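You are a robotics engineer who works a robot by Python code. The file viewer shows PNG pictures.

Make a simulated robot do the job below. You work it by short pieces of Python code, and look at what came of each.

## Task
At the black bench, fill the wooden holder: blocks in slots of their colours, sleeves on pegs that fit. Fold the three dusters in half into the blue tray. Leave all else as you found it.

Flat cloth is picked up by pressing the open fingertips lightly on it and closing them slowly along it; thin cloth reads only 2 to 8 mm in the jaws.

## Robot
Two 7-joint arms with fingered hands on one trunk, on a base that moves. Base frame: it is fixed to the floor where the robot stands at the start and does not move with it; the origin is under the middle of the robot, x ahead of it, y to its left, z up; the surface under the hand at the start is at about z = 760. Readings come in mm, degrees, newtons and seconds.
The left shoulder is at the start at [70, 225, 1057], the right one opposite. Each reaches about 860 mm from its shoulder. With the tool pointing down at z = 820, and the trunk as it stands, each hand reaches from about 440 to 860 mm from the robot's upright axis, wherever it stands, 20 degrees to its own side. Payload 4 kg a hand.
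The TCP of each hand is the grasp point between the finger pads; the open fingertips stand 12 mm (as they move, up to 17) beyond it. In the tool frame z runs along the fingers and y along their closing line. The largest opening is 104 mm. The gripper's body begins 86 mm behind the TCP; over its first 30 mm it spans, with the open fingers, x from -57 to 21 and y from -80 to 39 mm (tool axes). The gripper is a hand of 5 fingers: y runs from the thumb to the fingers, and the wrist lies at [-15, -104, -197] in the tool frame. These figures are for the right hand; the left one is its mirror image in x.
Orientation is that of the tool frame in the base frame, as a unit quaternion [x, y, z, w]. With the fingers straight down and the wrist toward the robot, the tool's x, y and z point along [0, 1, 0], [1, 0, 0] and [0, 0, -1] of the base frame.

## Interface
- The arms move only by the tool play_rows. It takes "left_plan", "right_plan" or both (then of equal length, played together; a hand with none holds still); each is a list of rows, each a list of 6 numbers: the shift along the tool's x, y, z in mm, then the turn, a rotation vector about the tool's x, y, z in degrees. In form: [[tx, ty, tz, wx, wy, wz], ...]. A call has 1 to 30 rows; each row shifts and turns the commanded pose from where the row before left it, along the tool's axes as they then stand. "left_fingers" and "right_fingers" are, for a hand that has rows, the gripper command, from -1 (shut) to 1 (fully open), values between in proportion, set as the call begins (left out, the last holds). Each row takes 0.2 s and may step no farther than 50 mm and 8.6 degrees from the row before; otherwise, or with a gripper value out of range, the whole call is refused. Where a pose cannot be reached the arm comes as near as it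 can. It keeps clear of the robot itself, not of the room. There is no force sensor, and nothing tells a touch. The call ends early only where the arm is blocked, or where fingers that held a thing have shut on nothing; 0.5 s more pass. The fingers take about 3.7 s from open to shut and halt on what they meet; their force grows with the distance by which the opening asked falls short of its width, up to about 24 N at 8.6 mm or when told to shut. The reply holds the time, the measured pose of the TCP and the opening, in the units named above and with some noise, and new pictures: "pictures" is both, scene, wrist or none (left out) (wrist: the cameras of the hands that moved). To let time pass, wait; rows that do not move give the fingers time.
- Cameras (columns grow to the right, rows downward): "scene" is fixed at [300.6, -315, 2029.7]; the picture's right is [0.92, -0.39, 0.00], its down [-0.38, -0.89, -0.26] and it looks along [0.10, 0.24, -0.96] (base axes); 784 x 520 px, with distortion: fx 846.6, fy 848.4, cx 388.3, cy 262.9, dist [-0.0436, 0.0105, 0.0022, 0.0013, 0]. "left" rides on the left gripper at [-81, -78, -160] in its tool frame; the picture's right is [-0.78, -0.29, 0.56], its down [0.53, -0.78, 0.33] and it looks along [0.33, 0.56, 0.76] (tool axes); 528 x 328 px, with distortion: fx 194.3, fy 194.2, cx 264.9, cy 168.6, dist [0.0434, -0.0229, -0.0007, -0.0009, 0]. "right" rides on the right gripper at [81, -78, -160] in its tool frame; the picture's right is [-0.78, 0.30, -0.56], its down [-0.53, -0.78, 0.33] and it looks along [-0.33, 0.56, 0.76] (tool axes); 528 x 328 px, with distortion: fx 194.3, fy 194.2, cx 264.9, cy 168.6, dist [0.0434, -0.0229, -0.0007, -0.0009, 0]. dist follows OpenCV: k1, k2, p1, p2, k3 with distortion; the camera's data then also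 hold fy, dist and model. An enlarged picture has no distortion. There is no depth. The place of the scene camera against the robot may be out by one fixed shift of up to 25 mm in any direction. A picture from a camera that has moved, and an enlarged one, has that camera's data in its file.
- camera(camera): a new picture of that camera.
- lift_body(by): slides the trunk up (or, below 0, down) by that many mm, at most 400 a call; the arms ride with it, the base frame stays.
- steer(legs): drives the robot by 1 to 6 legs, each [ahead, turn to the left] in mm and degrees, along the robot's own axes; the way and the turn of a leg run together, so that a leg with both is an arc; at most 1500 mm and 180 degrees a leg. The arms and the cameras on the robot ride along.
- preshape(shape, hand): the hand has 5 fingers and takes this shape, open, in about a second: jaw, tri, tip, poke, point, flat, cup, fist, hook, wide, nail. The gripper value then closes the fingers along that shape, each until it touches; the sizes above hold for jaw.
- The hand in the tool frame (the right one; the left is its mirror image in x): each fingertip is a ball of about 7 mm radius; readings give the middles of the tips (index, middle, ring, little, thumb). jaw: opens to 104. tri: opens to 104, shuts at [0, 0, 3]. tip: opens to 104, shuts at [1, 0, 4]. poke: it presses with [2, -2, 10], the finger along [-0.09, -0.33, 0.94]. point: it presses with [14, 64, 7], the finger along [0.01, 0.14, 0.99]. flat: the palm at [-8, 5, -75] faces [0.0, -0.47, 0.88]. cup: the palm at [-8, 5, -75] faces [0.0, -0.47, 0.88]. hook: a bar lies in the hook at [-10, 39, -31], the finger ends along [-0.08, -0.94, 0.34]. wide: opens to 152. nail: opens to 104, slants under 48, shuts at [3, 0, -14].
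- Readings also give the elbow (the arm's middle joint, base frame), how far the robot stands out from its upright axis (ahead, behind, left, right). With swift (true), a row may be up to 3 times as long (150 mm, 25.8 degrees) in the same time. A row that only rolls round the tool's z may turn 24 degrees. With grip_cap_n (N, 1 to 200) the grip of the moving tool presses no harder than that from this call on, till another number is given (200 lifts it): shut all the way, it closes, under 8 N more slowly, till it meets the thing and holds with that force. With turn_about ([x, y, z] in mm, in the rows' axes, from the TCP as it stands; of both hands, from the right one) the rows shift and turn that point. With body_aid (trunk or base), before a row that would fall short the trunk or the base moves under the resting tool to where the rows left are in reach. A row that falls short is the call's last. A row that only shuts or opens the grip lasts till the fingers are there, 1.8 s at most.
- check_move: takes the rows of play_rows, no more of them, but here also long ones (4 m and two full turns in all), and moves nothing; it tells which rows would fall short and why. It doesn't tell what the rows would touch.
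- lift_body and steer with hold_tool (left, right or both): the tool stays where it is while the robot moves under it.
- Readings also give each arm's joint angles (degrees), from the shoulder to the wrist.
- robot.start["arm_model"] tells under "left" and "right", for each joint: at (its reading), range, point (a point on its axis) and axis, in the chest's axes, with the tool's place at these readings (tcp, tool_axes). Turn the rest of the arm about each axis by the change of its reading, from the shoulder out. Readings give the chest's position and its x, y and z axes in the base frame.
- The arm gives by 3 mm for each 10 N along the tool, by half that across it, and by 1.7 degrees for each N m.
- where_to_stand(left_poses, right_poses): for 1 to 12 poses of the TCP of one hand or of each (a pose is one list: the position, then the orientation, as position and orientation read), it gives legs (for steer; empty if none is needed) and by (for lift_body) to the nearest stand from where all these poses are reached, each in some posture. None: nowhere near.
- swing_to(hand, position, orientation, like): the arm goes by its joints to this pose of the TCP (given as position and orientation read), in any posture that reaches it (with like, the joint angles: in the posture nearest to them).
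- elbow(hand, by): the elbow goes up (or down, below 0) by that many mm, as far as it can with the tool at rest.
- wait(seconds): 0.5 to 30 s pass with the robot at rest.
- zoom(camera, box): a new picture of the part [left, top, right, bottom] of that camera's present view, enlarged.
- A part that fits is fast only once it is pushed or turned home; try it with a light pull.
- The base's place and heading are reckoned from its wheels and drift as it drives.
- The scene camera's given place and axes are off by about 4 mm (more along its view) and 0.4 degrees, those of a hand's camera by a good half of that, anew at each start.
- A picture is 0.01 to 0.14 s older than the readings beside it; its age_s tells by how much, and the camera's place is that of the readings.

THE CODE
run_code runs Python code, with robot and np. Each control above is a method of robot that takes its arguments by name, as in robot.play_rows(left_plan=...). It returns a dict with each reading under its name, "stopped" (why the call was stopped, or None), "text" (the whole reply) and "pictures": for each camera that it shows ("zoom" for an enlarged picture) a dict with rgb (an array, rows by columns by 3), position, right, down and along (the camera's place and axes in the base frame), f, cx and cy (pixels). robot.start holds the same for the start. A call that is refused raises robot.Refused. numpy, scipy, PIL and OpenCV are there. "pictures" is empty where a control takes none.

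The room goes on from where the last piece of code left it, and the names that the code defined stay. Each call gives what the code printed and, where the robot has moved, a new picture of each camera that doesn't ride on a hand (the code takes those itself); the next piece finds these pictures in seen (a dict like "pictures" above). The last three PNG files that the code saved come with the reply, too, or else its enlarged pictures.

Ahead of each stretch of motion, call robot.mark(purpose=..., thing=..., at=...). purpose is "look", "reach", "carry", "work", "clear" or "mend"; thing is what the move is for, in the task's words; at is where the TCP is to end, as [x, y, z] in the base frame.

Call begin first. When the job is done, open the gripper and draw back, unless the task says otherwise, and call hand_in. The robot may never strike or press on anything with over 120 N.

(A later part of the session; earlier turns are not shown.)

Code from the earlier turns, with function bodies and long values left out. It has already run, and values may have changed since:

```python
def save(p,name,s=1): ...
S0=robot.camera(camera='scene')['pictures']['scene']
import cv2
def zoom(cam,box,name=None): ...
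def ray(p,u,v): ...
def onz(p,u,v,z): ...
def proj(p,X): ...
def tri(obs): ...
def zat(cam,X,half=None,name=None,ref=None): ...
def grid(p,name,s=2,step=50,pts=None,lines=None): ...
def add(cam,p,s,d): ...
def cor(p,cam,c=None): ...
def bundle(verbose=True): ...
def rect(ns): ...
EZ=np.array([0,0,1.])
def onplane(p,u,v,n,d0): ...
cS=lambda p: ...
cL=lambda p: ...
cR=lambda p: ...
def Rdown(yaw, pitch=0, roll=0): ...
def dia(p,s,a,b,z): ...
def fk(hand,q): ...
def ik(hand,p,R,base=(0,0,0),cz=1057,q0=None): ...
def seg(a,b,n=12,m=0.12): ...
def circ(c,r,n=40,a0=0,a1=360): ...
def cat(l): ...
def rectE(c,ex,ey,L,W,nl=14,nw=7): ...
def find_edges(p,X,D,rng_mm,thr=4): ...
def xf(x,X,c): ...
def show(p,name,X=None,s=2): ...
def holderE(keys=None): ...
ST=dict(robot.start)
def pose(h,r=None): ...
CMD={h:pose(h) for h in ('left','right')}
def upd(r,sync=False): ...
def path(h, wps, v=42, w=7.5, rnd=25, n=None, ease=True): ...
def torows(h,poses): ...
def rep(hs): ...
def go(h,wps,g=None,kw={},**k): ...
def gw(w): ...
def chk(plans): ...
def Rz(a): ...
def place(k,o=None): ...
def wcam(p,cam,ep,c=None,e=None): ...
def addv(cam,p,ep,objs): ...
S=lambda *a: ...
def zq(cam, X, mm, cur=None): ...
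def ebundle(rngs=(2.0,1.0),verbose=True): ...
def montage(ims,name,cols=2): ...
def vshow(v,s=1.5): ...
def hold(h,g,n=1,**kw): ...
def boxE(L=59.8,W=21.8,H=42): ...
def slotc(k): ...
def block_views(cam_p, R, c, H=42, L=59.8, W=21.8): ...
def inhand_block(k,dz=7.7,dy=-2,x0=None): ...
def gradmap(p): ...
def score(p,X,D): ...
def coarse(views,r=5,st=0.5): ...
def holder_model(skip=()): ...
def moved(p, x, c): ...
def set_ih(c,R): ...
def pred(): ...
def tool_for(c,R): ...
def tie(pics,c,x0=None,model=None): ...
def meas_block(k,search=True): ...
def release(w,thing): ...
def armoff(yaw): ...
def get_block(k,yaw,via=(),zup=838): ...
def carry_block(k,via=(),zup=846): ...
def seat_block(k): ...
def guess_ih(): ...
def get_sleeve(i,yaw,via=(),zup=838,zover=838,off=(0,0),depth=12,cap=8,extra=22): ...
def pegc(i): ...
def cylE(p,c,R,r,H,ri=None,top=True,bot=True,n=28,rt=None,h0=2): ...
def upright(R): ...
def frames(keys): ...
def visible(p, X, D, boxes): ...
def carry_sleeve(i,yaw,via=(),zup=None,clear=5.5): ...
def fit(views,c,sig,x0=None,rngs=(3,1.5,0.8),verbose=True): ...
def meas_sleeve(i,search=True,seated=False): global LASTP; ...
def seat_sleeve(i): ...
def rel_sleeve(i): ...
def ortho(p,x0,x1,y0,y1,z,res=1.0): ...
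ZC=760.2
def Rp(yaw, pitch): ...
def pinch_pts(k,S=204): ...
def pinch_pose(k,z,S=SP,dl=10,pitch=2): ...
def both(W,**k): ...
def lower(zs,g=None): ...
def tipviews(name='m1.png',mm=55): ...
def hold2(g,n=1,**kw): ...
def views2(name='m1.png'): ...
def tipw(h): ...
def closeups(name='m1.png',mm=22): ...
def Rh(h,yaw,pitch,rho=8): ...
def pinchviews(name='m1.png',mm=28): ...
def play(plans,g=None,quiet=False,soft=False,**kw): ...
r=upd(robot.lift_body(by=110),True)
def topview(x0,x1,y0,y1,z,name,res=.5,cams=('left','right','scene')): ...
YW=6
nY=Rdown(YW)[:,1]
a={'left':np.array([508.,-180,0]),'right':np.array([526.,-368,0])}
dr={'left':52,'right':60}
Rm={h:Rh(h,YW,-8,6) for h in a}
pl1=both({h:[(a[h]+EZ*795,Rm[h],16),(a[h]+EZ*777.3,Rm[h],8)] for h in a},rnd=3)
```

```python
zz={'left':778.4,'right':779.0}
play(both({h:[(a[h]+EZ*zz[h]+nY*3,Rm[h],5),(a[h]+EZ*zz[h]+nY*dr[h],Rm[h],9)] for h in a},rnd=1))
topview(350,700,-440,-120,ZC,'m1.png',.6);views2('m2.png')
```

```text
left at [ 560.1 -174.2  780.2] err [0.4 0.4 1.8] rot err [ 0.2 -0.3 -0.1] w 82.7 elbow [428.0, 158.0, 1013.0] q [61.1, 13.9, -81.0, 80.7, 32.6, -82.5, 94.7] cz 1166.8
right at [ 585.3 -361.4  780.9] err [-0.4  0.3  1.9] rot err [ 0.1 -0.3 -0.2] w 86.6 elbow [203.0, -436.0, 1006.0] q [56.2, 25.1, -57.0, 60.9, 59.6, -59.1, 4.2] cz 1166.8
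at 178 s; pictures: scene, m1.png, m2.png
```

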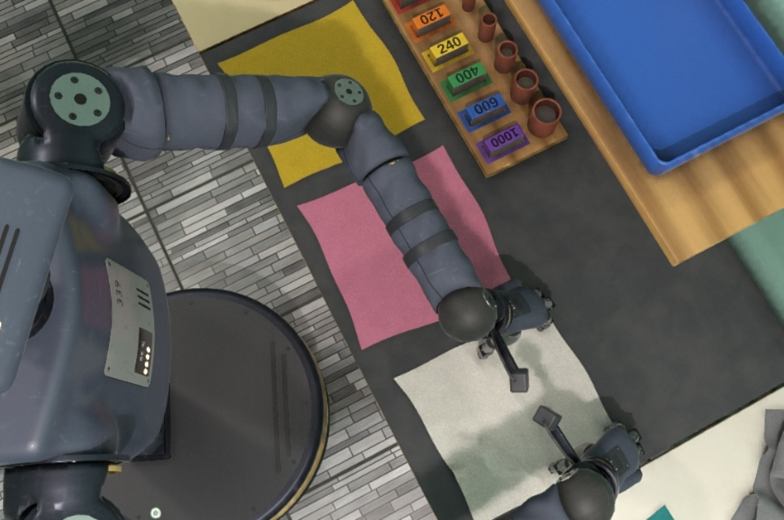

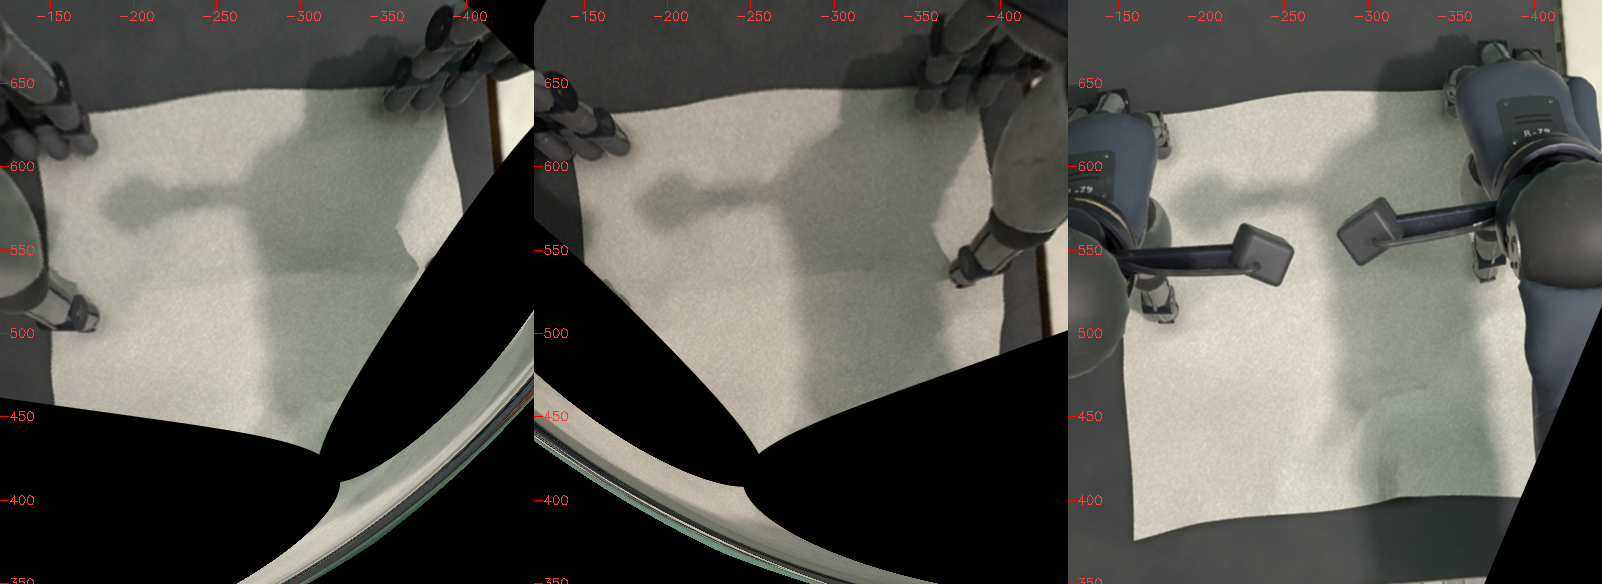

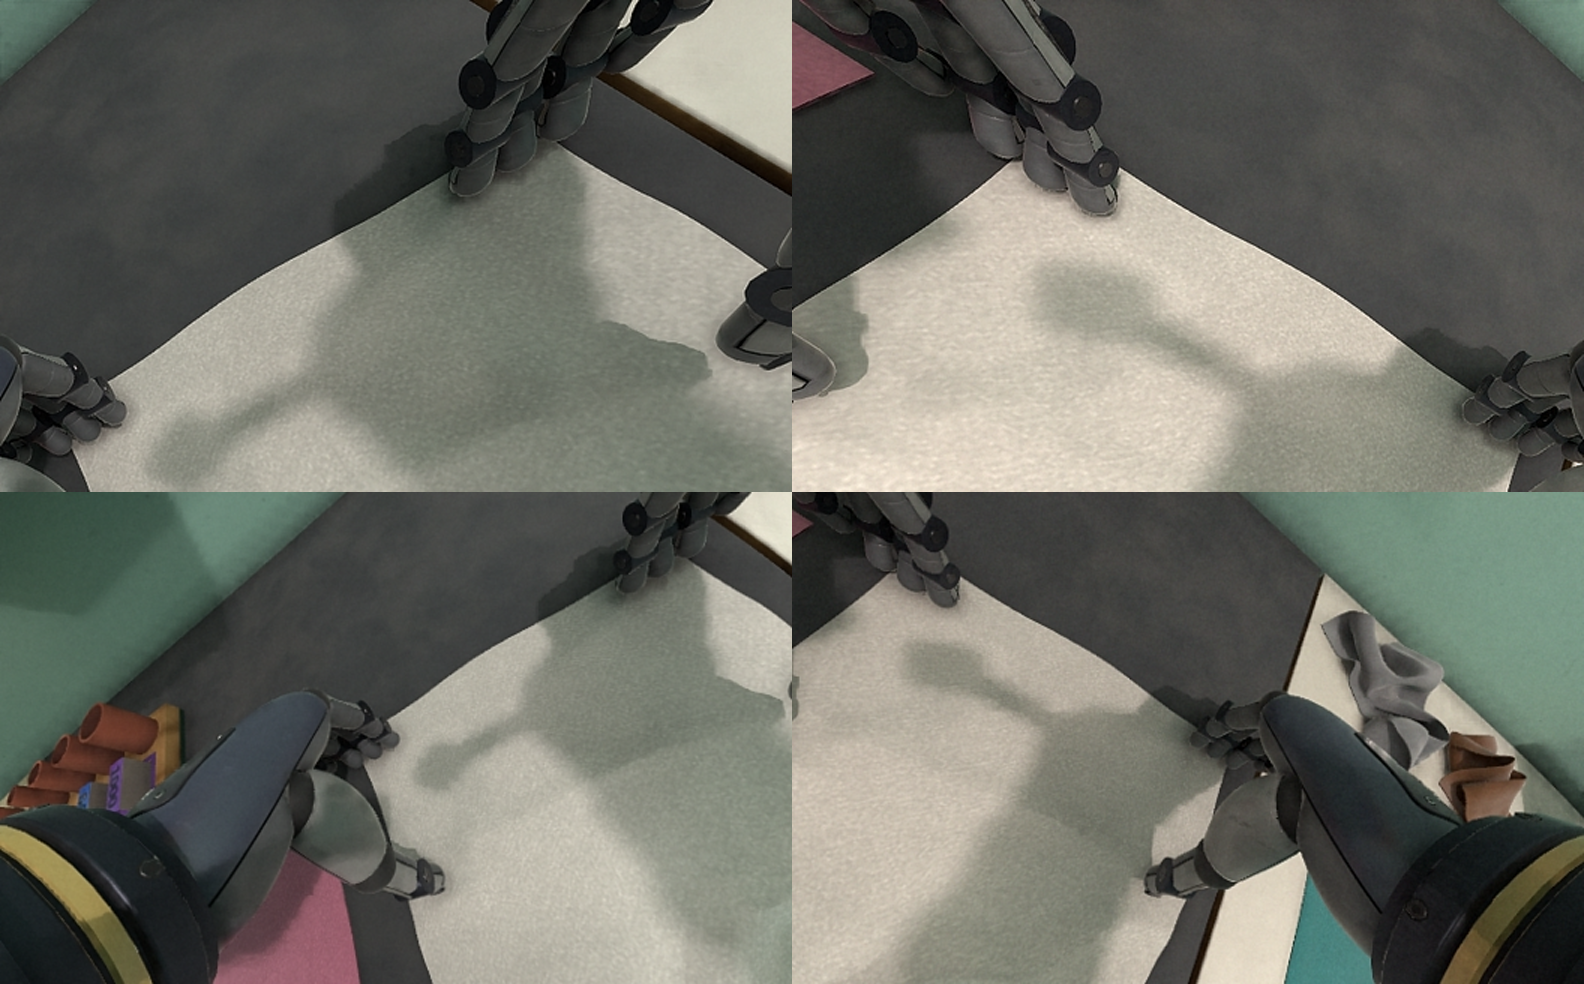

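```python
robot.mark(purpose='reach',thing='white duster',at=[511,-276,771])
YW=4.5;nY=Rdown(YW)[:,1]
tg={'left':np.array([503.,-178.5,0]),'right':np.array([519.,-374,0])}
Rm={h:Rh(h,YW,.3,4) for h in tg}
pl=both({h:[(CMD[h][0]+EZ*9,None,9),(tg[h]+EZ*783,Rm[h],22),(tg[h]+EZ*769.8,Rm[h],6)] for h in tg},rnd=3)
play(pl,gw(90))
print(tipw('left')[:,2],tipw('right')[:,2])
robot.mark(purpose='work',thing='white duster',at=[511,-276,772])
hold2(gw(60),1,grip_cap_n=15)
print(ST['left_fingertips'],ST['right_fingertips'],tipw('left')[:,2],tipw('right')[:,2])
topview(350,700,-440,-120,ZC,'m1.png',.6);views2('m2.png')
```

```text
left at [ 503.4 -178.3  772.5] err [0.4 0.2 2.7] rot err [-0.1 -0.2  0.1] w 89.1 elbow [419.0, 150.0, 998.0] q [58.9, 12.1, -87.8, 90.8, 22.2, -91.0, 104.4] cz 1166.3
right at [ 518.8 -373.4  772.8] err [-0.2  0.6  3. ] rot err [-0.1 -0.3  0. ] w 90.8 elbow [115.0, -487.0, 987.0] q [44.6, 40.3, -56.1, 85.8, 51.1, -51.0, 16.4] cz 1166.3
[769.5 767.5 770.  786.4 768.7] [770.1 768.6 771.8 786.2 769.6]
STOPPED stopped in row 1 (left hand): the held thing left the tool; the commanded pose is now the measured one
left at [ 504.7 -178.3  773. ] err [1.7 0.2 3.2] rot err [ 0.  -0.4  0.1] w 61.0 elbow [419.0, 150.0, 999.0] q [59.0, 12.1, -87.8, 90.8, 22.0, -91.2, 104.4] cz 1166.1
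right at [ 519.9 -373.3  773.2] err [0.9 0.7 3.4] rot err [-0.  -0.4  0.1] w 36.5 elbow [115.0, -487.0, 987.0] q [44.7, 40.2, -56.1, 85.8, 51.0, -50.9, 16.4] cz 1166.1
Traceback (most recent call last):
  File "code63", line 10, in <module>
    hold2(gw(60),1,grip_cap_n=15)
    ~~~~~^^^^^^^^^^^^^^^^^^^^^^^^
  File "code48", line 6, in hold2
    def hold2(g,n=1,**kw): return play({h:[CMD[h]]*n for h in('left','right')},g,**kw)
                                  ~~~~^^^^^^^^^^^^^^^^^^^^^^^^^^^^^^^^^^^^^^^^^^^^^^^^
  File "code56", line 15, in play
    raise RuntimeError('stopped')
RuntimeError: stopped
at 182 s; pictures: scene
```

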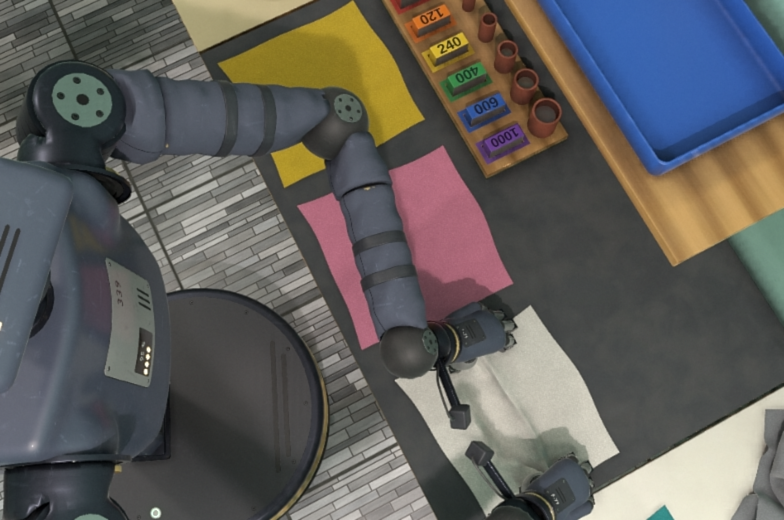

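```python
print(ST['left_fingertips'],ST['right_fingertips'],tipw('left')[:,2],tipw('right')[:,2])
topview(350,700,-440,-120,ZC,'m1.png',.6);views2('m2.png');pinchviews('m3.png',42)
```

```text
[[-5.1, 37.4, 3.9], [11.3, 36.1, 3.8], [26.6, 36.7, 1.2], [42.3, 39.2, -12.1], [0.6, -37.1, 2.8]] [[5.9, 25.1, 4.3], [-10.4, 27.6, 4.3], [-26.8, 21.9, -0.1], [-42.7, 23.7, -11.2], [-0.4, -26.4, 2.8]] [769.9 768.9 770.4 782.6 769.7] [769.6 768.5 771.7 781.7 770. ]
at 182 s; pictures: m1.png, m2.png, m3.png
```

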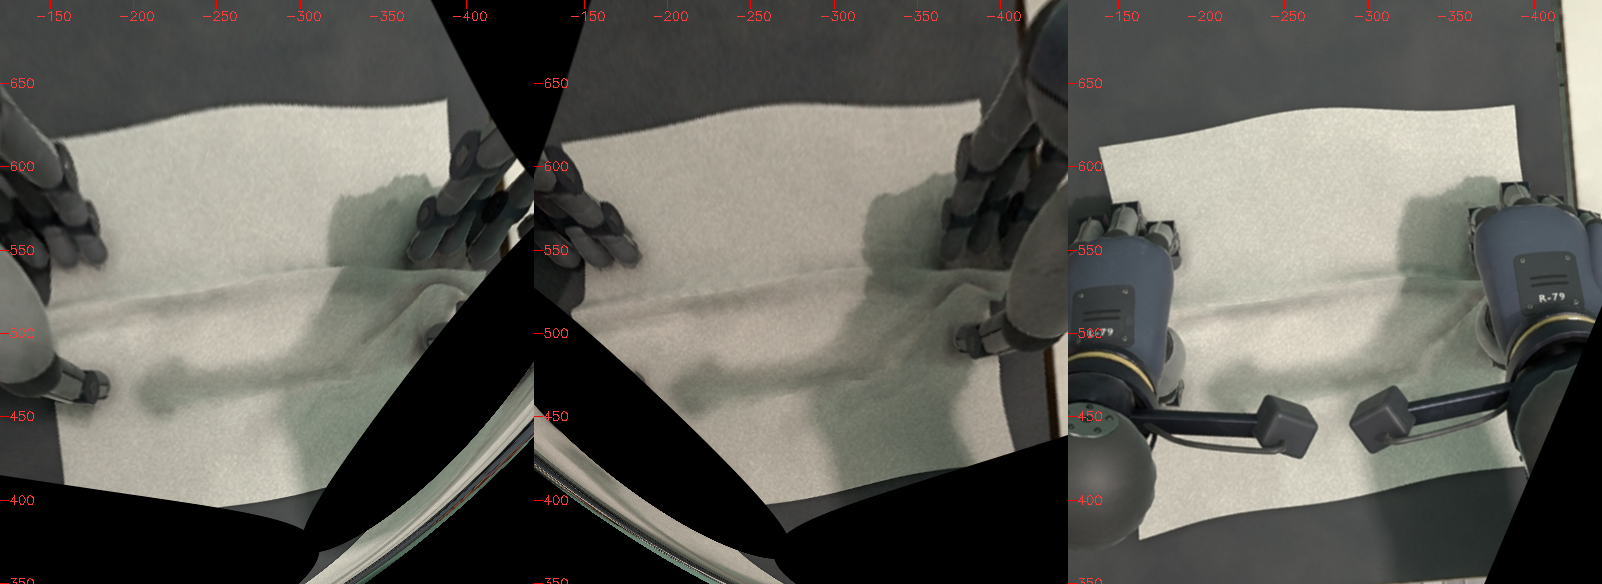

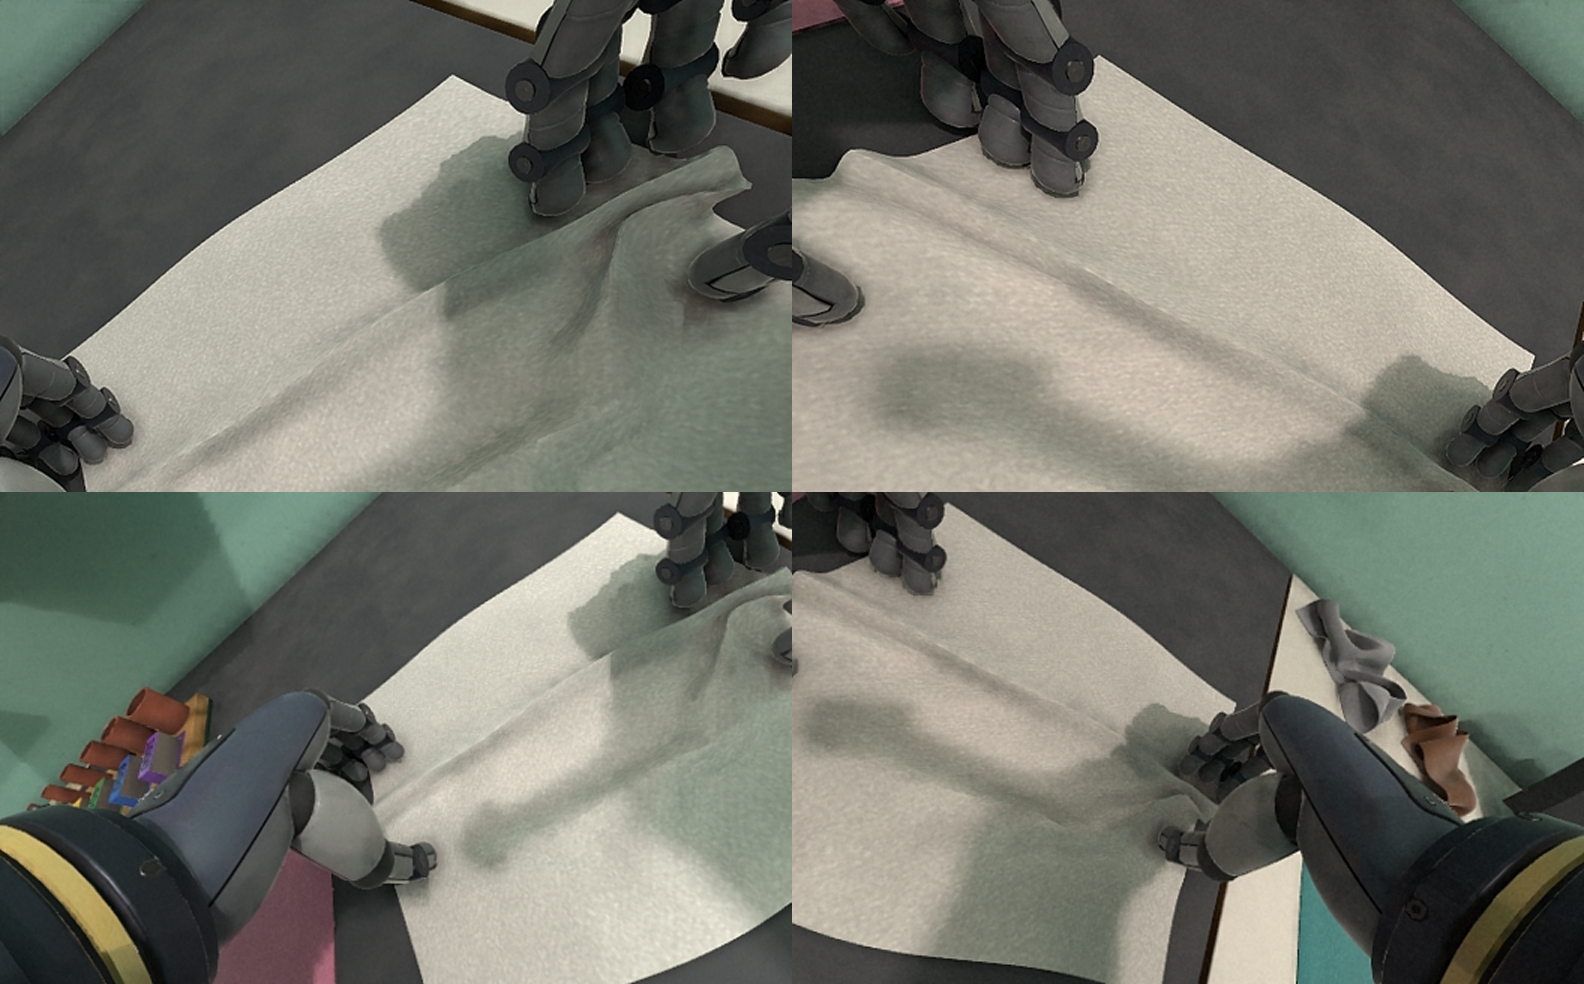

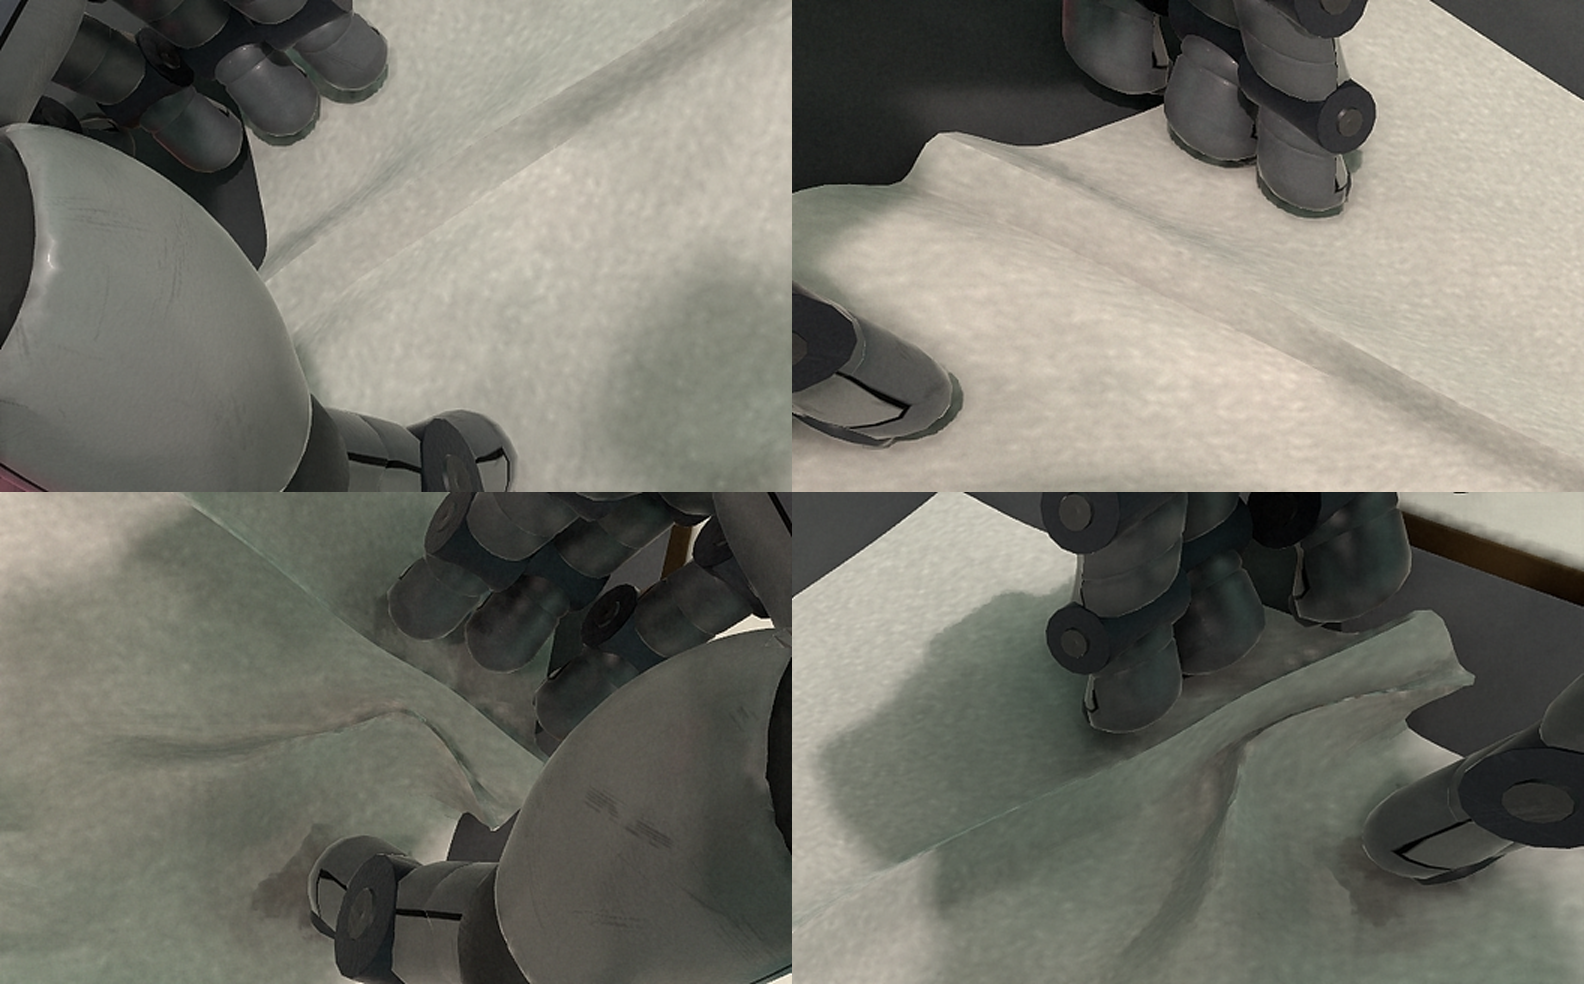

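```python
Rm['left']=Rh('left',YW,1.8,3)
play({'left':[(np.array([504.5,-178.3,770.6]),Rm['left'])]*2},soft=True)
print(tipw('left')[:,2])
play({'left':[CMD['left']]},gw(36),soft=True)
print(ST['left_fingertips'],tipw('left')[:,2])
topview(350,700,-440,-120,ZC,'m1.png',.6);pinchviews('m3.png',42)
```

```text
left at [ 504.3 -178.4  772.9] err [-0.2 -0.1  2.3] rot err [0.1 0.4 0.1] w 60.6 elbow [419.0, 146.0, 999.0] q [59.1, 11.3, -88.3, 90.2, 21.6, -92.2, 104.1] cz 1166.2
[770.2 769.4 771.3 783.8 769.2]
left at [ 504.6 -177.9  771.1] err [0.1 0.4 0.5] rot err [0.2 0.1 0.1] w 27.9 elbow [418.0, 146.0, 998.0] q [59.1, 11.3, -88.5, 90.1, 21.4, -92.1, 104.3] cz 1166.2
[[-5.5, 16.0, 1.5], [10.6, 19.4, 2.9], [26.2, 19.9, -0.1], [43.4, 22.2, -11.6], [-1.6, -8.4, -0.6]] [770.3 768.2 770.5 781.2 771.5]
at 185 s; pictures: scene, m1.png, m3.png
```

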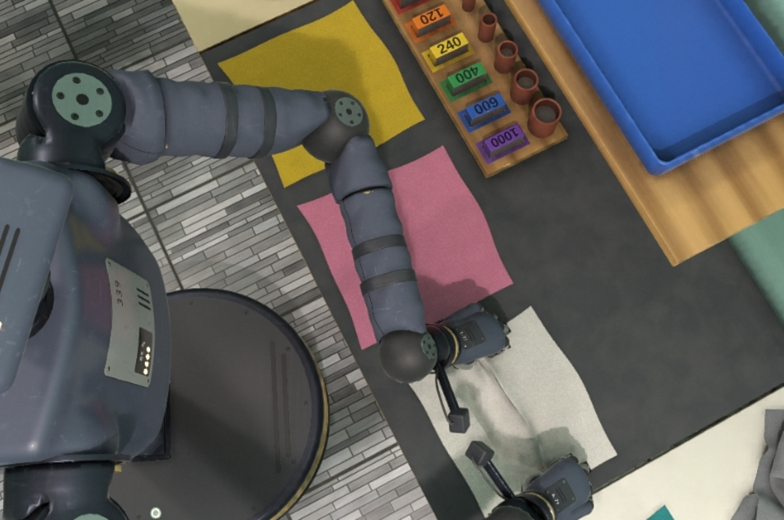

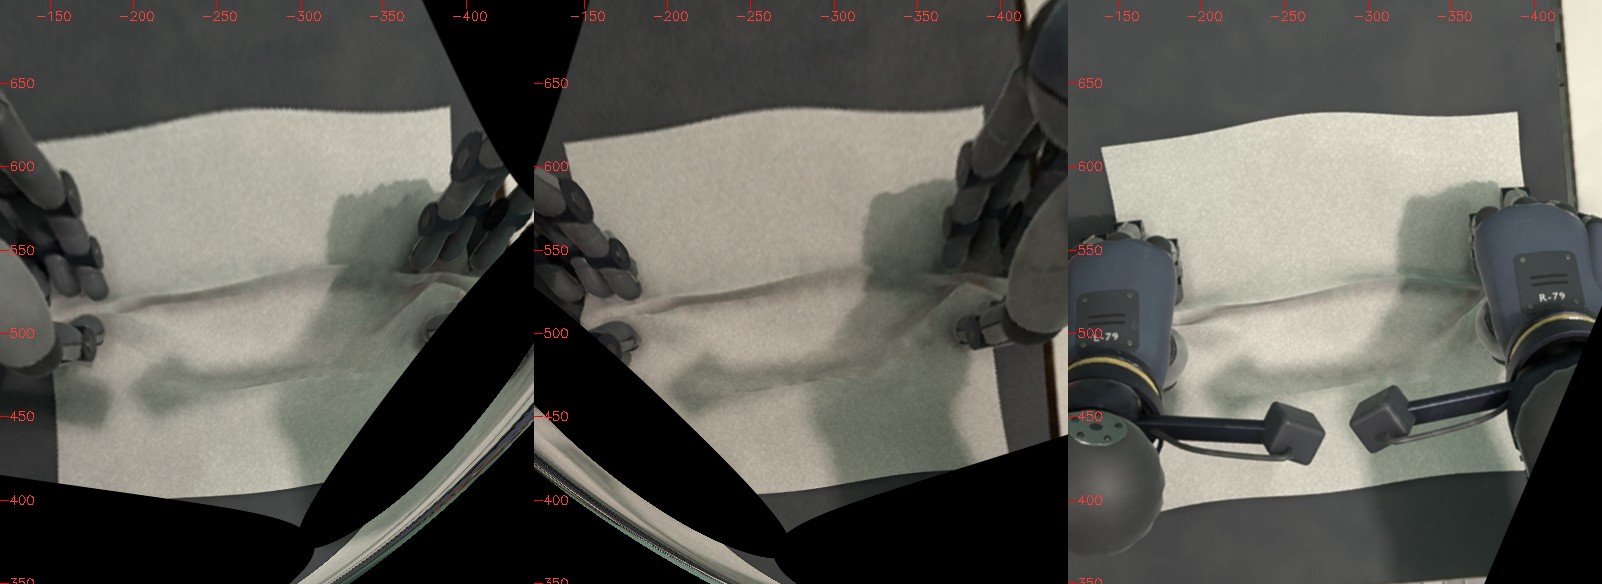

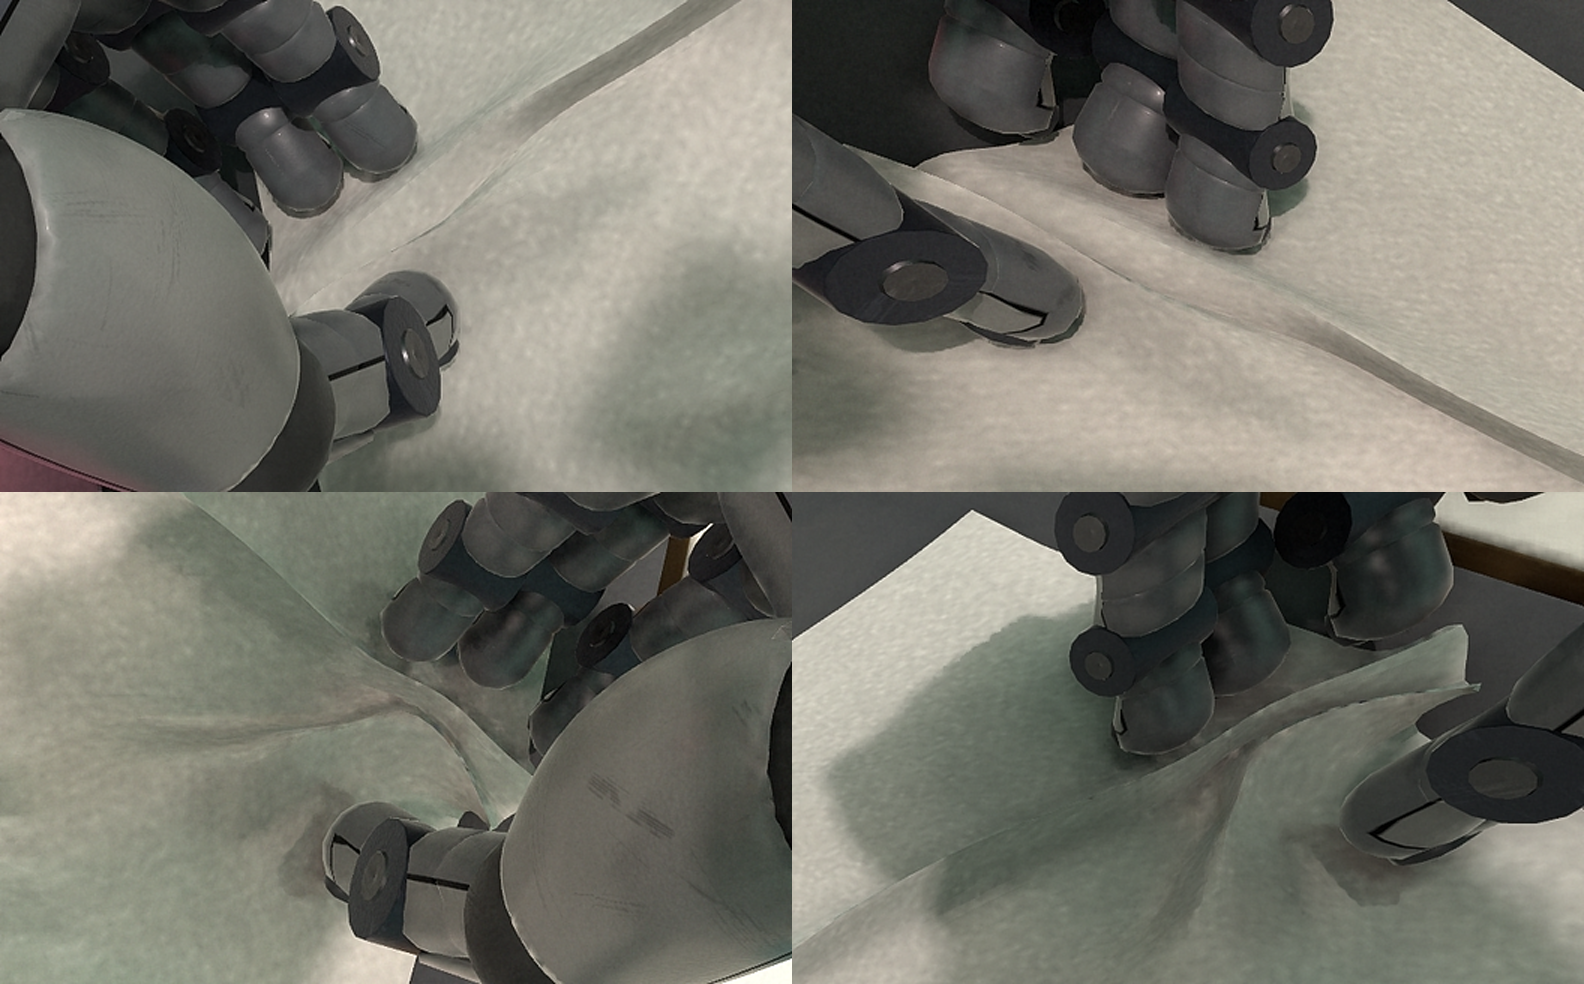

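```python
Rm={'left':Rh('left',YW,0,3),'right':Rh('right',YW,0.3,3)}
tg={'left':np.array([503.5,-178.3,768.8]),'right':np.array([519.5,-373.6,770.0])}
play({h:[(tg[h],Rm[h])] for h in tg},soft=True)
hold2(-1,1,soft=True,grip_cap_n=20)
print(ST['left_fingertips'],ST['right_fingertips'])
topview(350,700,-440,-120,ZC,'m1.png',.6);pinchviews('m3.png',35)
```

```text
left at [ 504.3 -178.2  772.4] err [0.8 0.1 3.6] rot err [-0.1 -0.5  0.1] w 23.9 elbow [419.0, 146.0, 999.0] q [59.1, 11.4, -87.7, 89.9, 22.5, -91.6, 103.6] cz 1166.4
right at [ 519.5 -373.3  773. ] err [0.  0.3 3. ] rot err [-0.1  0.   0.1] w 21.9 elbow [117.0, -486.0, 988.0] q [44.9, 40.0, -56.4, 85.8, 50.0, -51.7, 16.8] cz 1166.4
left at [ 502.9 -178.5  769.8] err [-0.6 -0.2  1. ] rot err [ 0.  -0.1 -0. ] w 13.7 elbow [418.0, 147.0, 998.0] q [58.9, 11.4, -87.7, 89.8, 22.6, -91.5, 103.6] cz 1166.2
right at [ 520.3 -373.2  771.9] err [0.8 0.4 1.9] rot err [-0.1 -0.2  0.2] w 13.5 elbow [117.0, -486.0, 987.0] q [44.8, 40.0, -56.4, 85.8, 49.8, -51.3, 16.7] cz 1166.2
[[-5.5, 9.5, 2.3], [11.2, 8.9, 0.7], [27.3, 11.2, -0.2], [42.9, 12.6, -11.7], [-0.7, 2.2, -2.7]] [[5.1, 11.7, 2.9], [-10.8, 13.9, 3.0], [-26.4, 10.3, -0.4], [-42.1, 13.1, -10.9], [0.5, -4.4, -1.6]]
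at 186 s; pictures: scene, m1.png, m3.png
```

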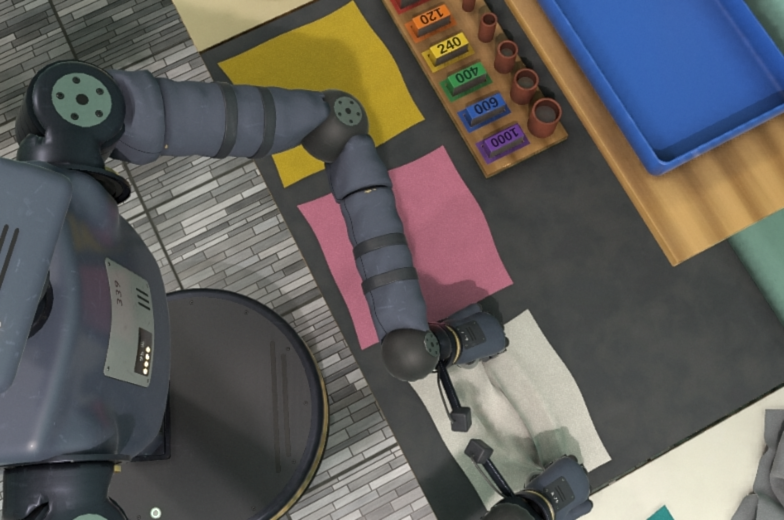

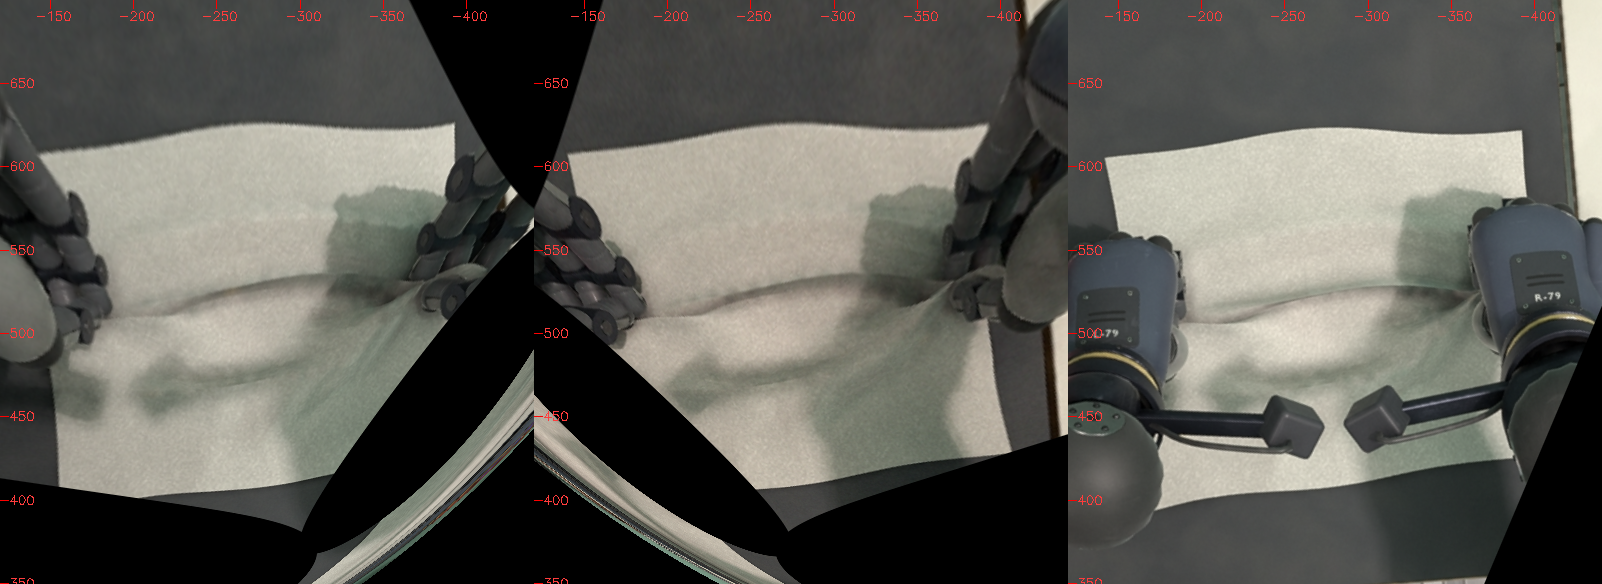

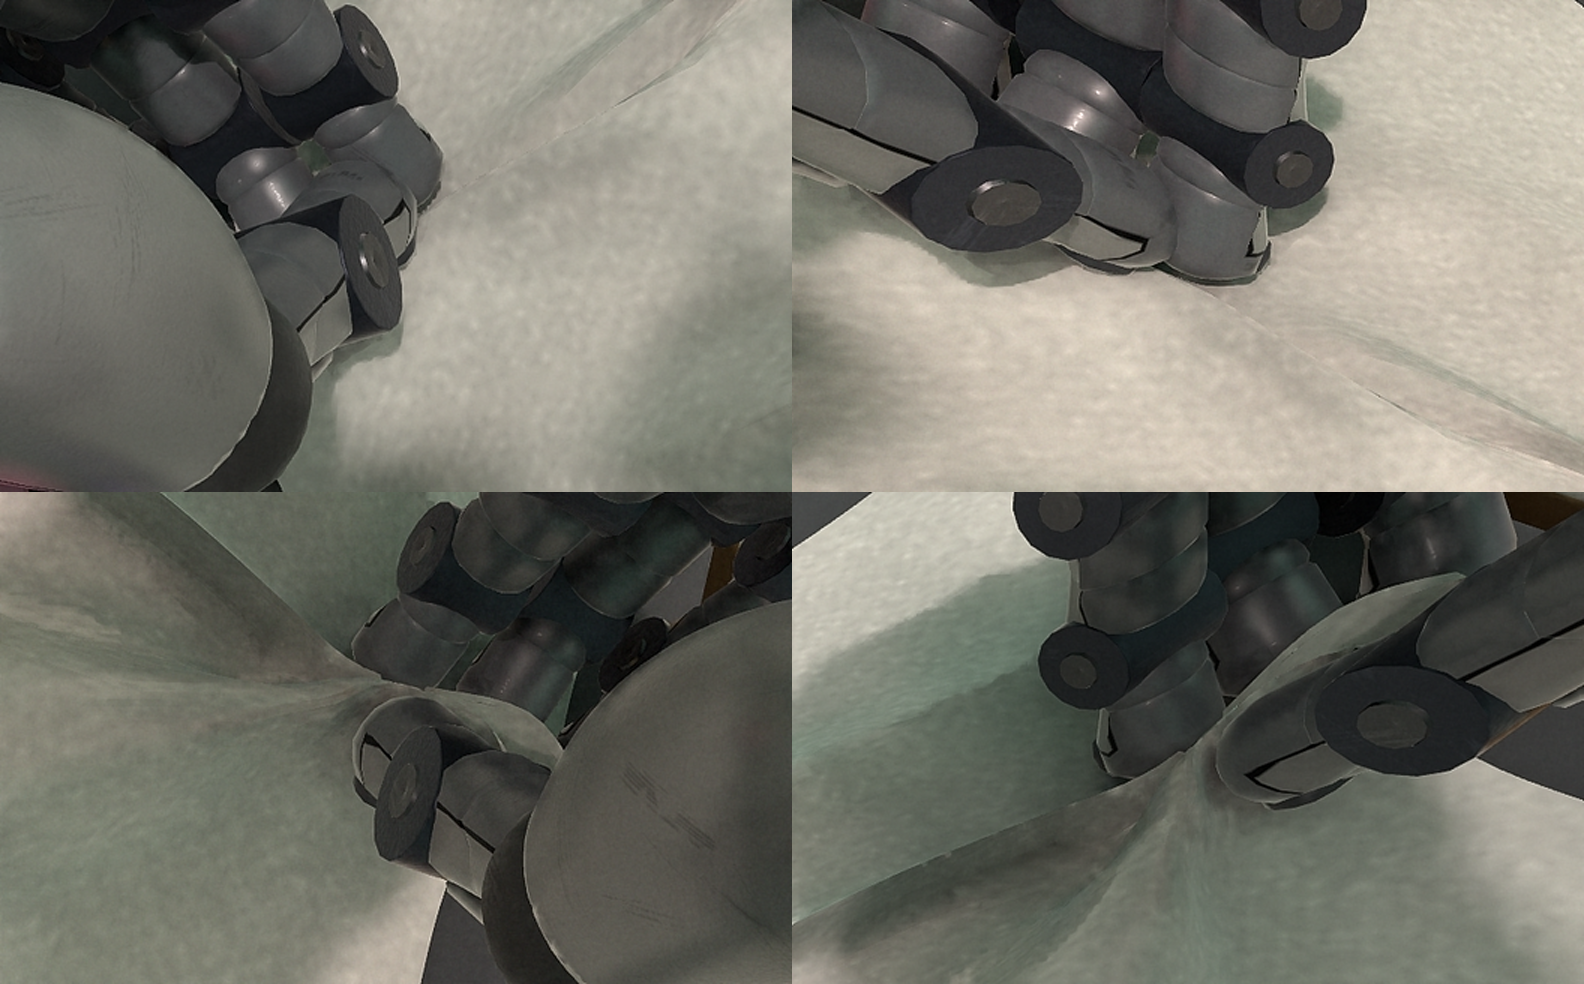

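```python
robot.mark(purpose='mend',thing='white duster',at=[501,-178,771])
Rl=Rh('left',YW,.8,2);t=np.array([501.,-179,0])
play({'left':[(CMD['left'][0]+EZ*7,CMD['left'][1]),(t+EZ*781,Rl)]},soft=True,quiet=True)
play({'left':[(t+EZ*z,Rl) for z in (782,782,782,782,782,781,780,779,777,774,771.5,770.3)]},gw(70),soft=True)
print(ST['left_fingertips'],tipw('left')[:,2])
pinchviews('m3.png',42)
```

```text
left at [ 500.4 -179.4  772.2] err [-0.6 -0.4  1.9] rot err [-0.2 -0.   0.1] w 70.7 elbow [417.0, 142.0, 997.0] q [58.8, 10.7, -87.7, 89.7, 22.1, -92.8, 103.3] cz 1166.3
[[-5.9, 41.7, 3.5], [10.8, 42.2, 3.5], [27.8, 43.5, 0.0], [43.1, 43.9, -13.1], [-0.3, -42.9, 2.3]] [769.5 768.9 771.7 784.2 769.3]
at 191 s; pictures: scene, m3.png
```

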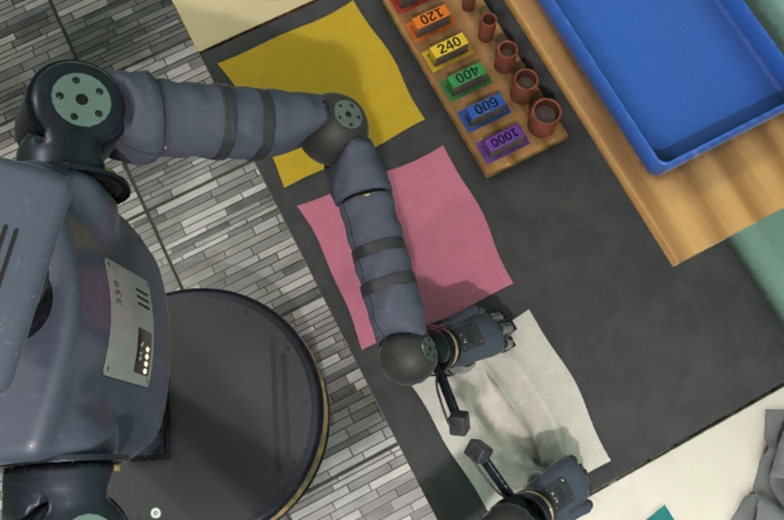

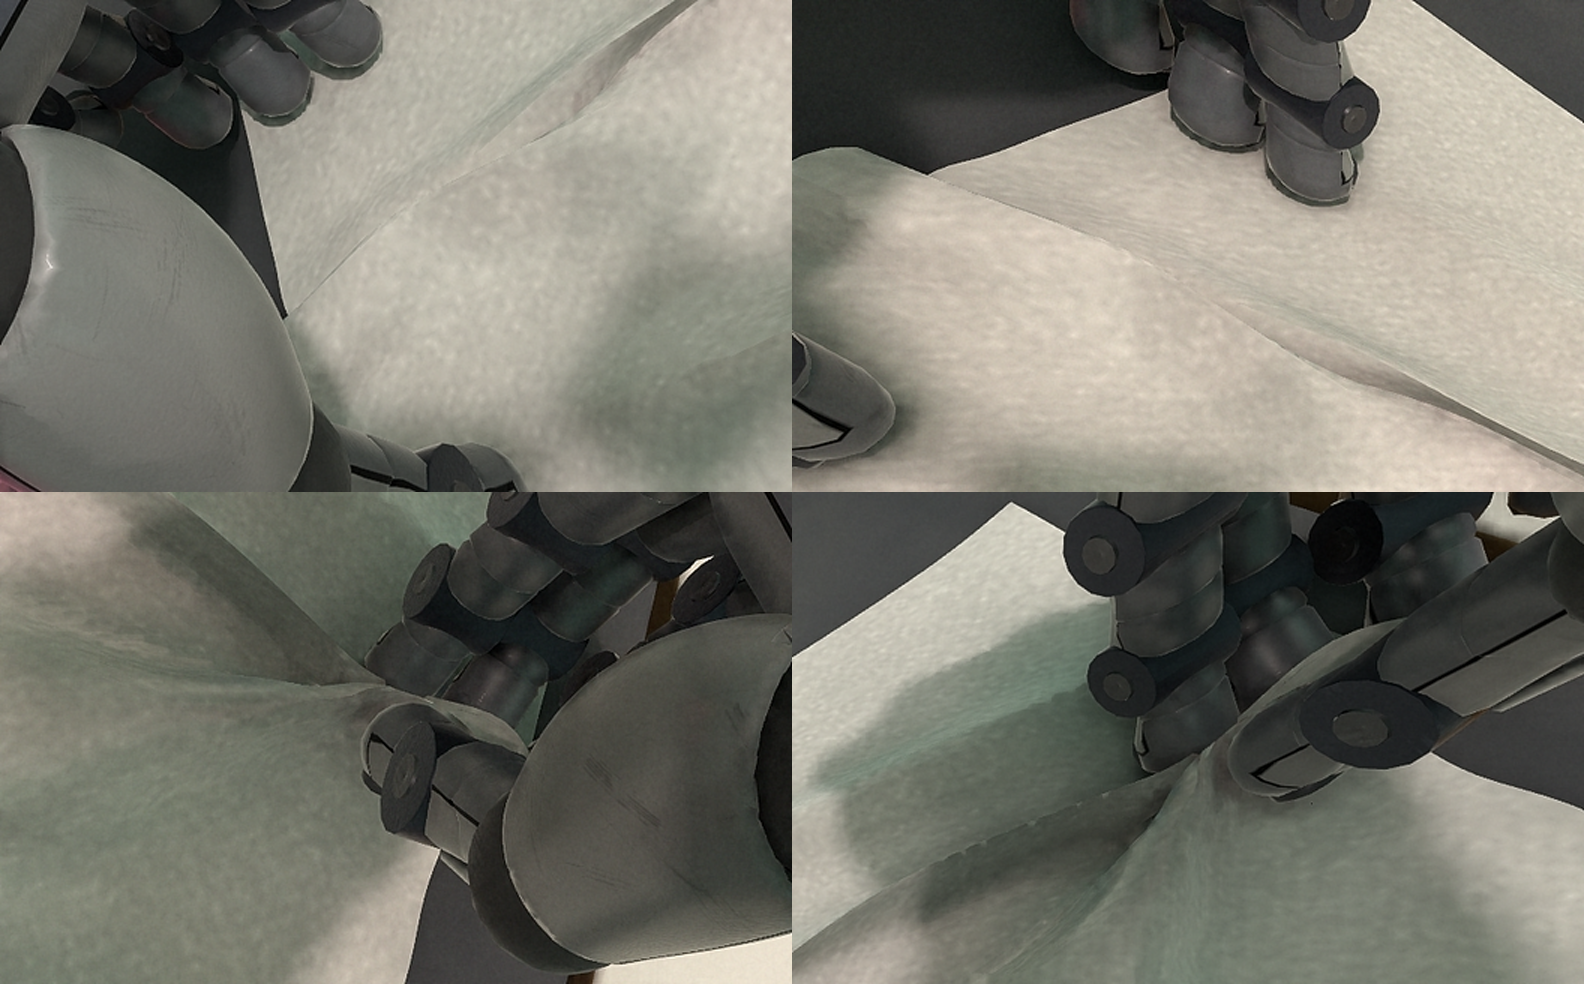

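```python
play({'left':[CMD['left']]},gw(36),soft=True)
print(ST['left_fingertips'],tipw('left')[:,2])
topview(350,700,-440,-120,ZC,'m1.png',.6);pinchviews('m3.png',35)
```

```text
left at [ 501.4 -179.3  771.2] err [ 0.4 -0.3  0.9] rot err [-0.2  0.1 -0. ] w 27.4 elbow [417.0, 143.0, 997.0] q [58.8, 10.7, -87.7, 89.6, 22.2, -92.7, 103.2] cz 1166.2
[[-4.9, 12.5, 3.0], [11.4, 21.3, 3.6], [28.0, 18.0, -0.4], [42.5, 19.8, -11.6], [-1.5, -8.2, -0.7]] [768.5 767.4 770.7 781.4 771.9]
at 194 s; pictures: scene, m1.png, m3.png
```

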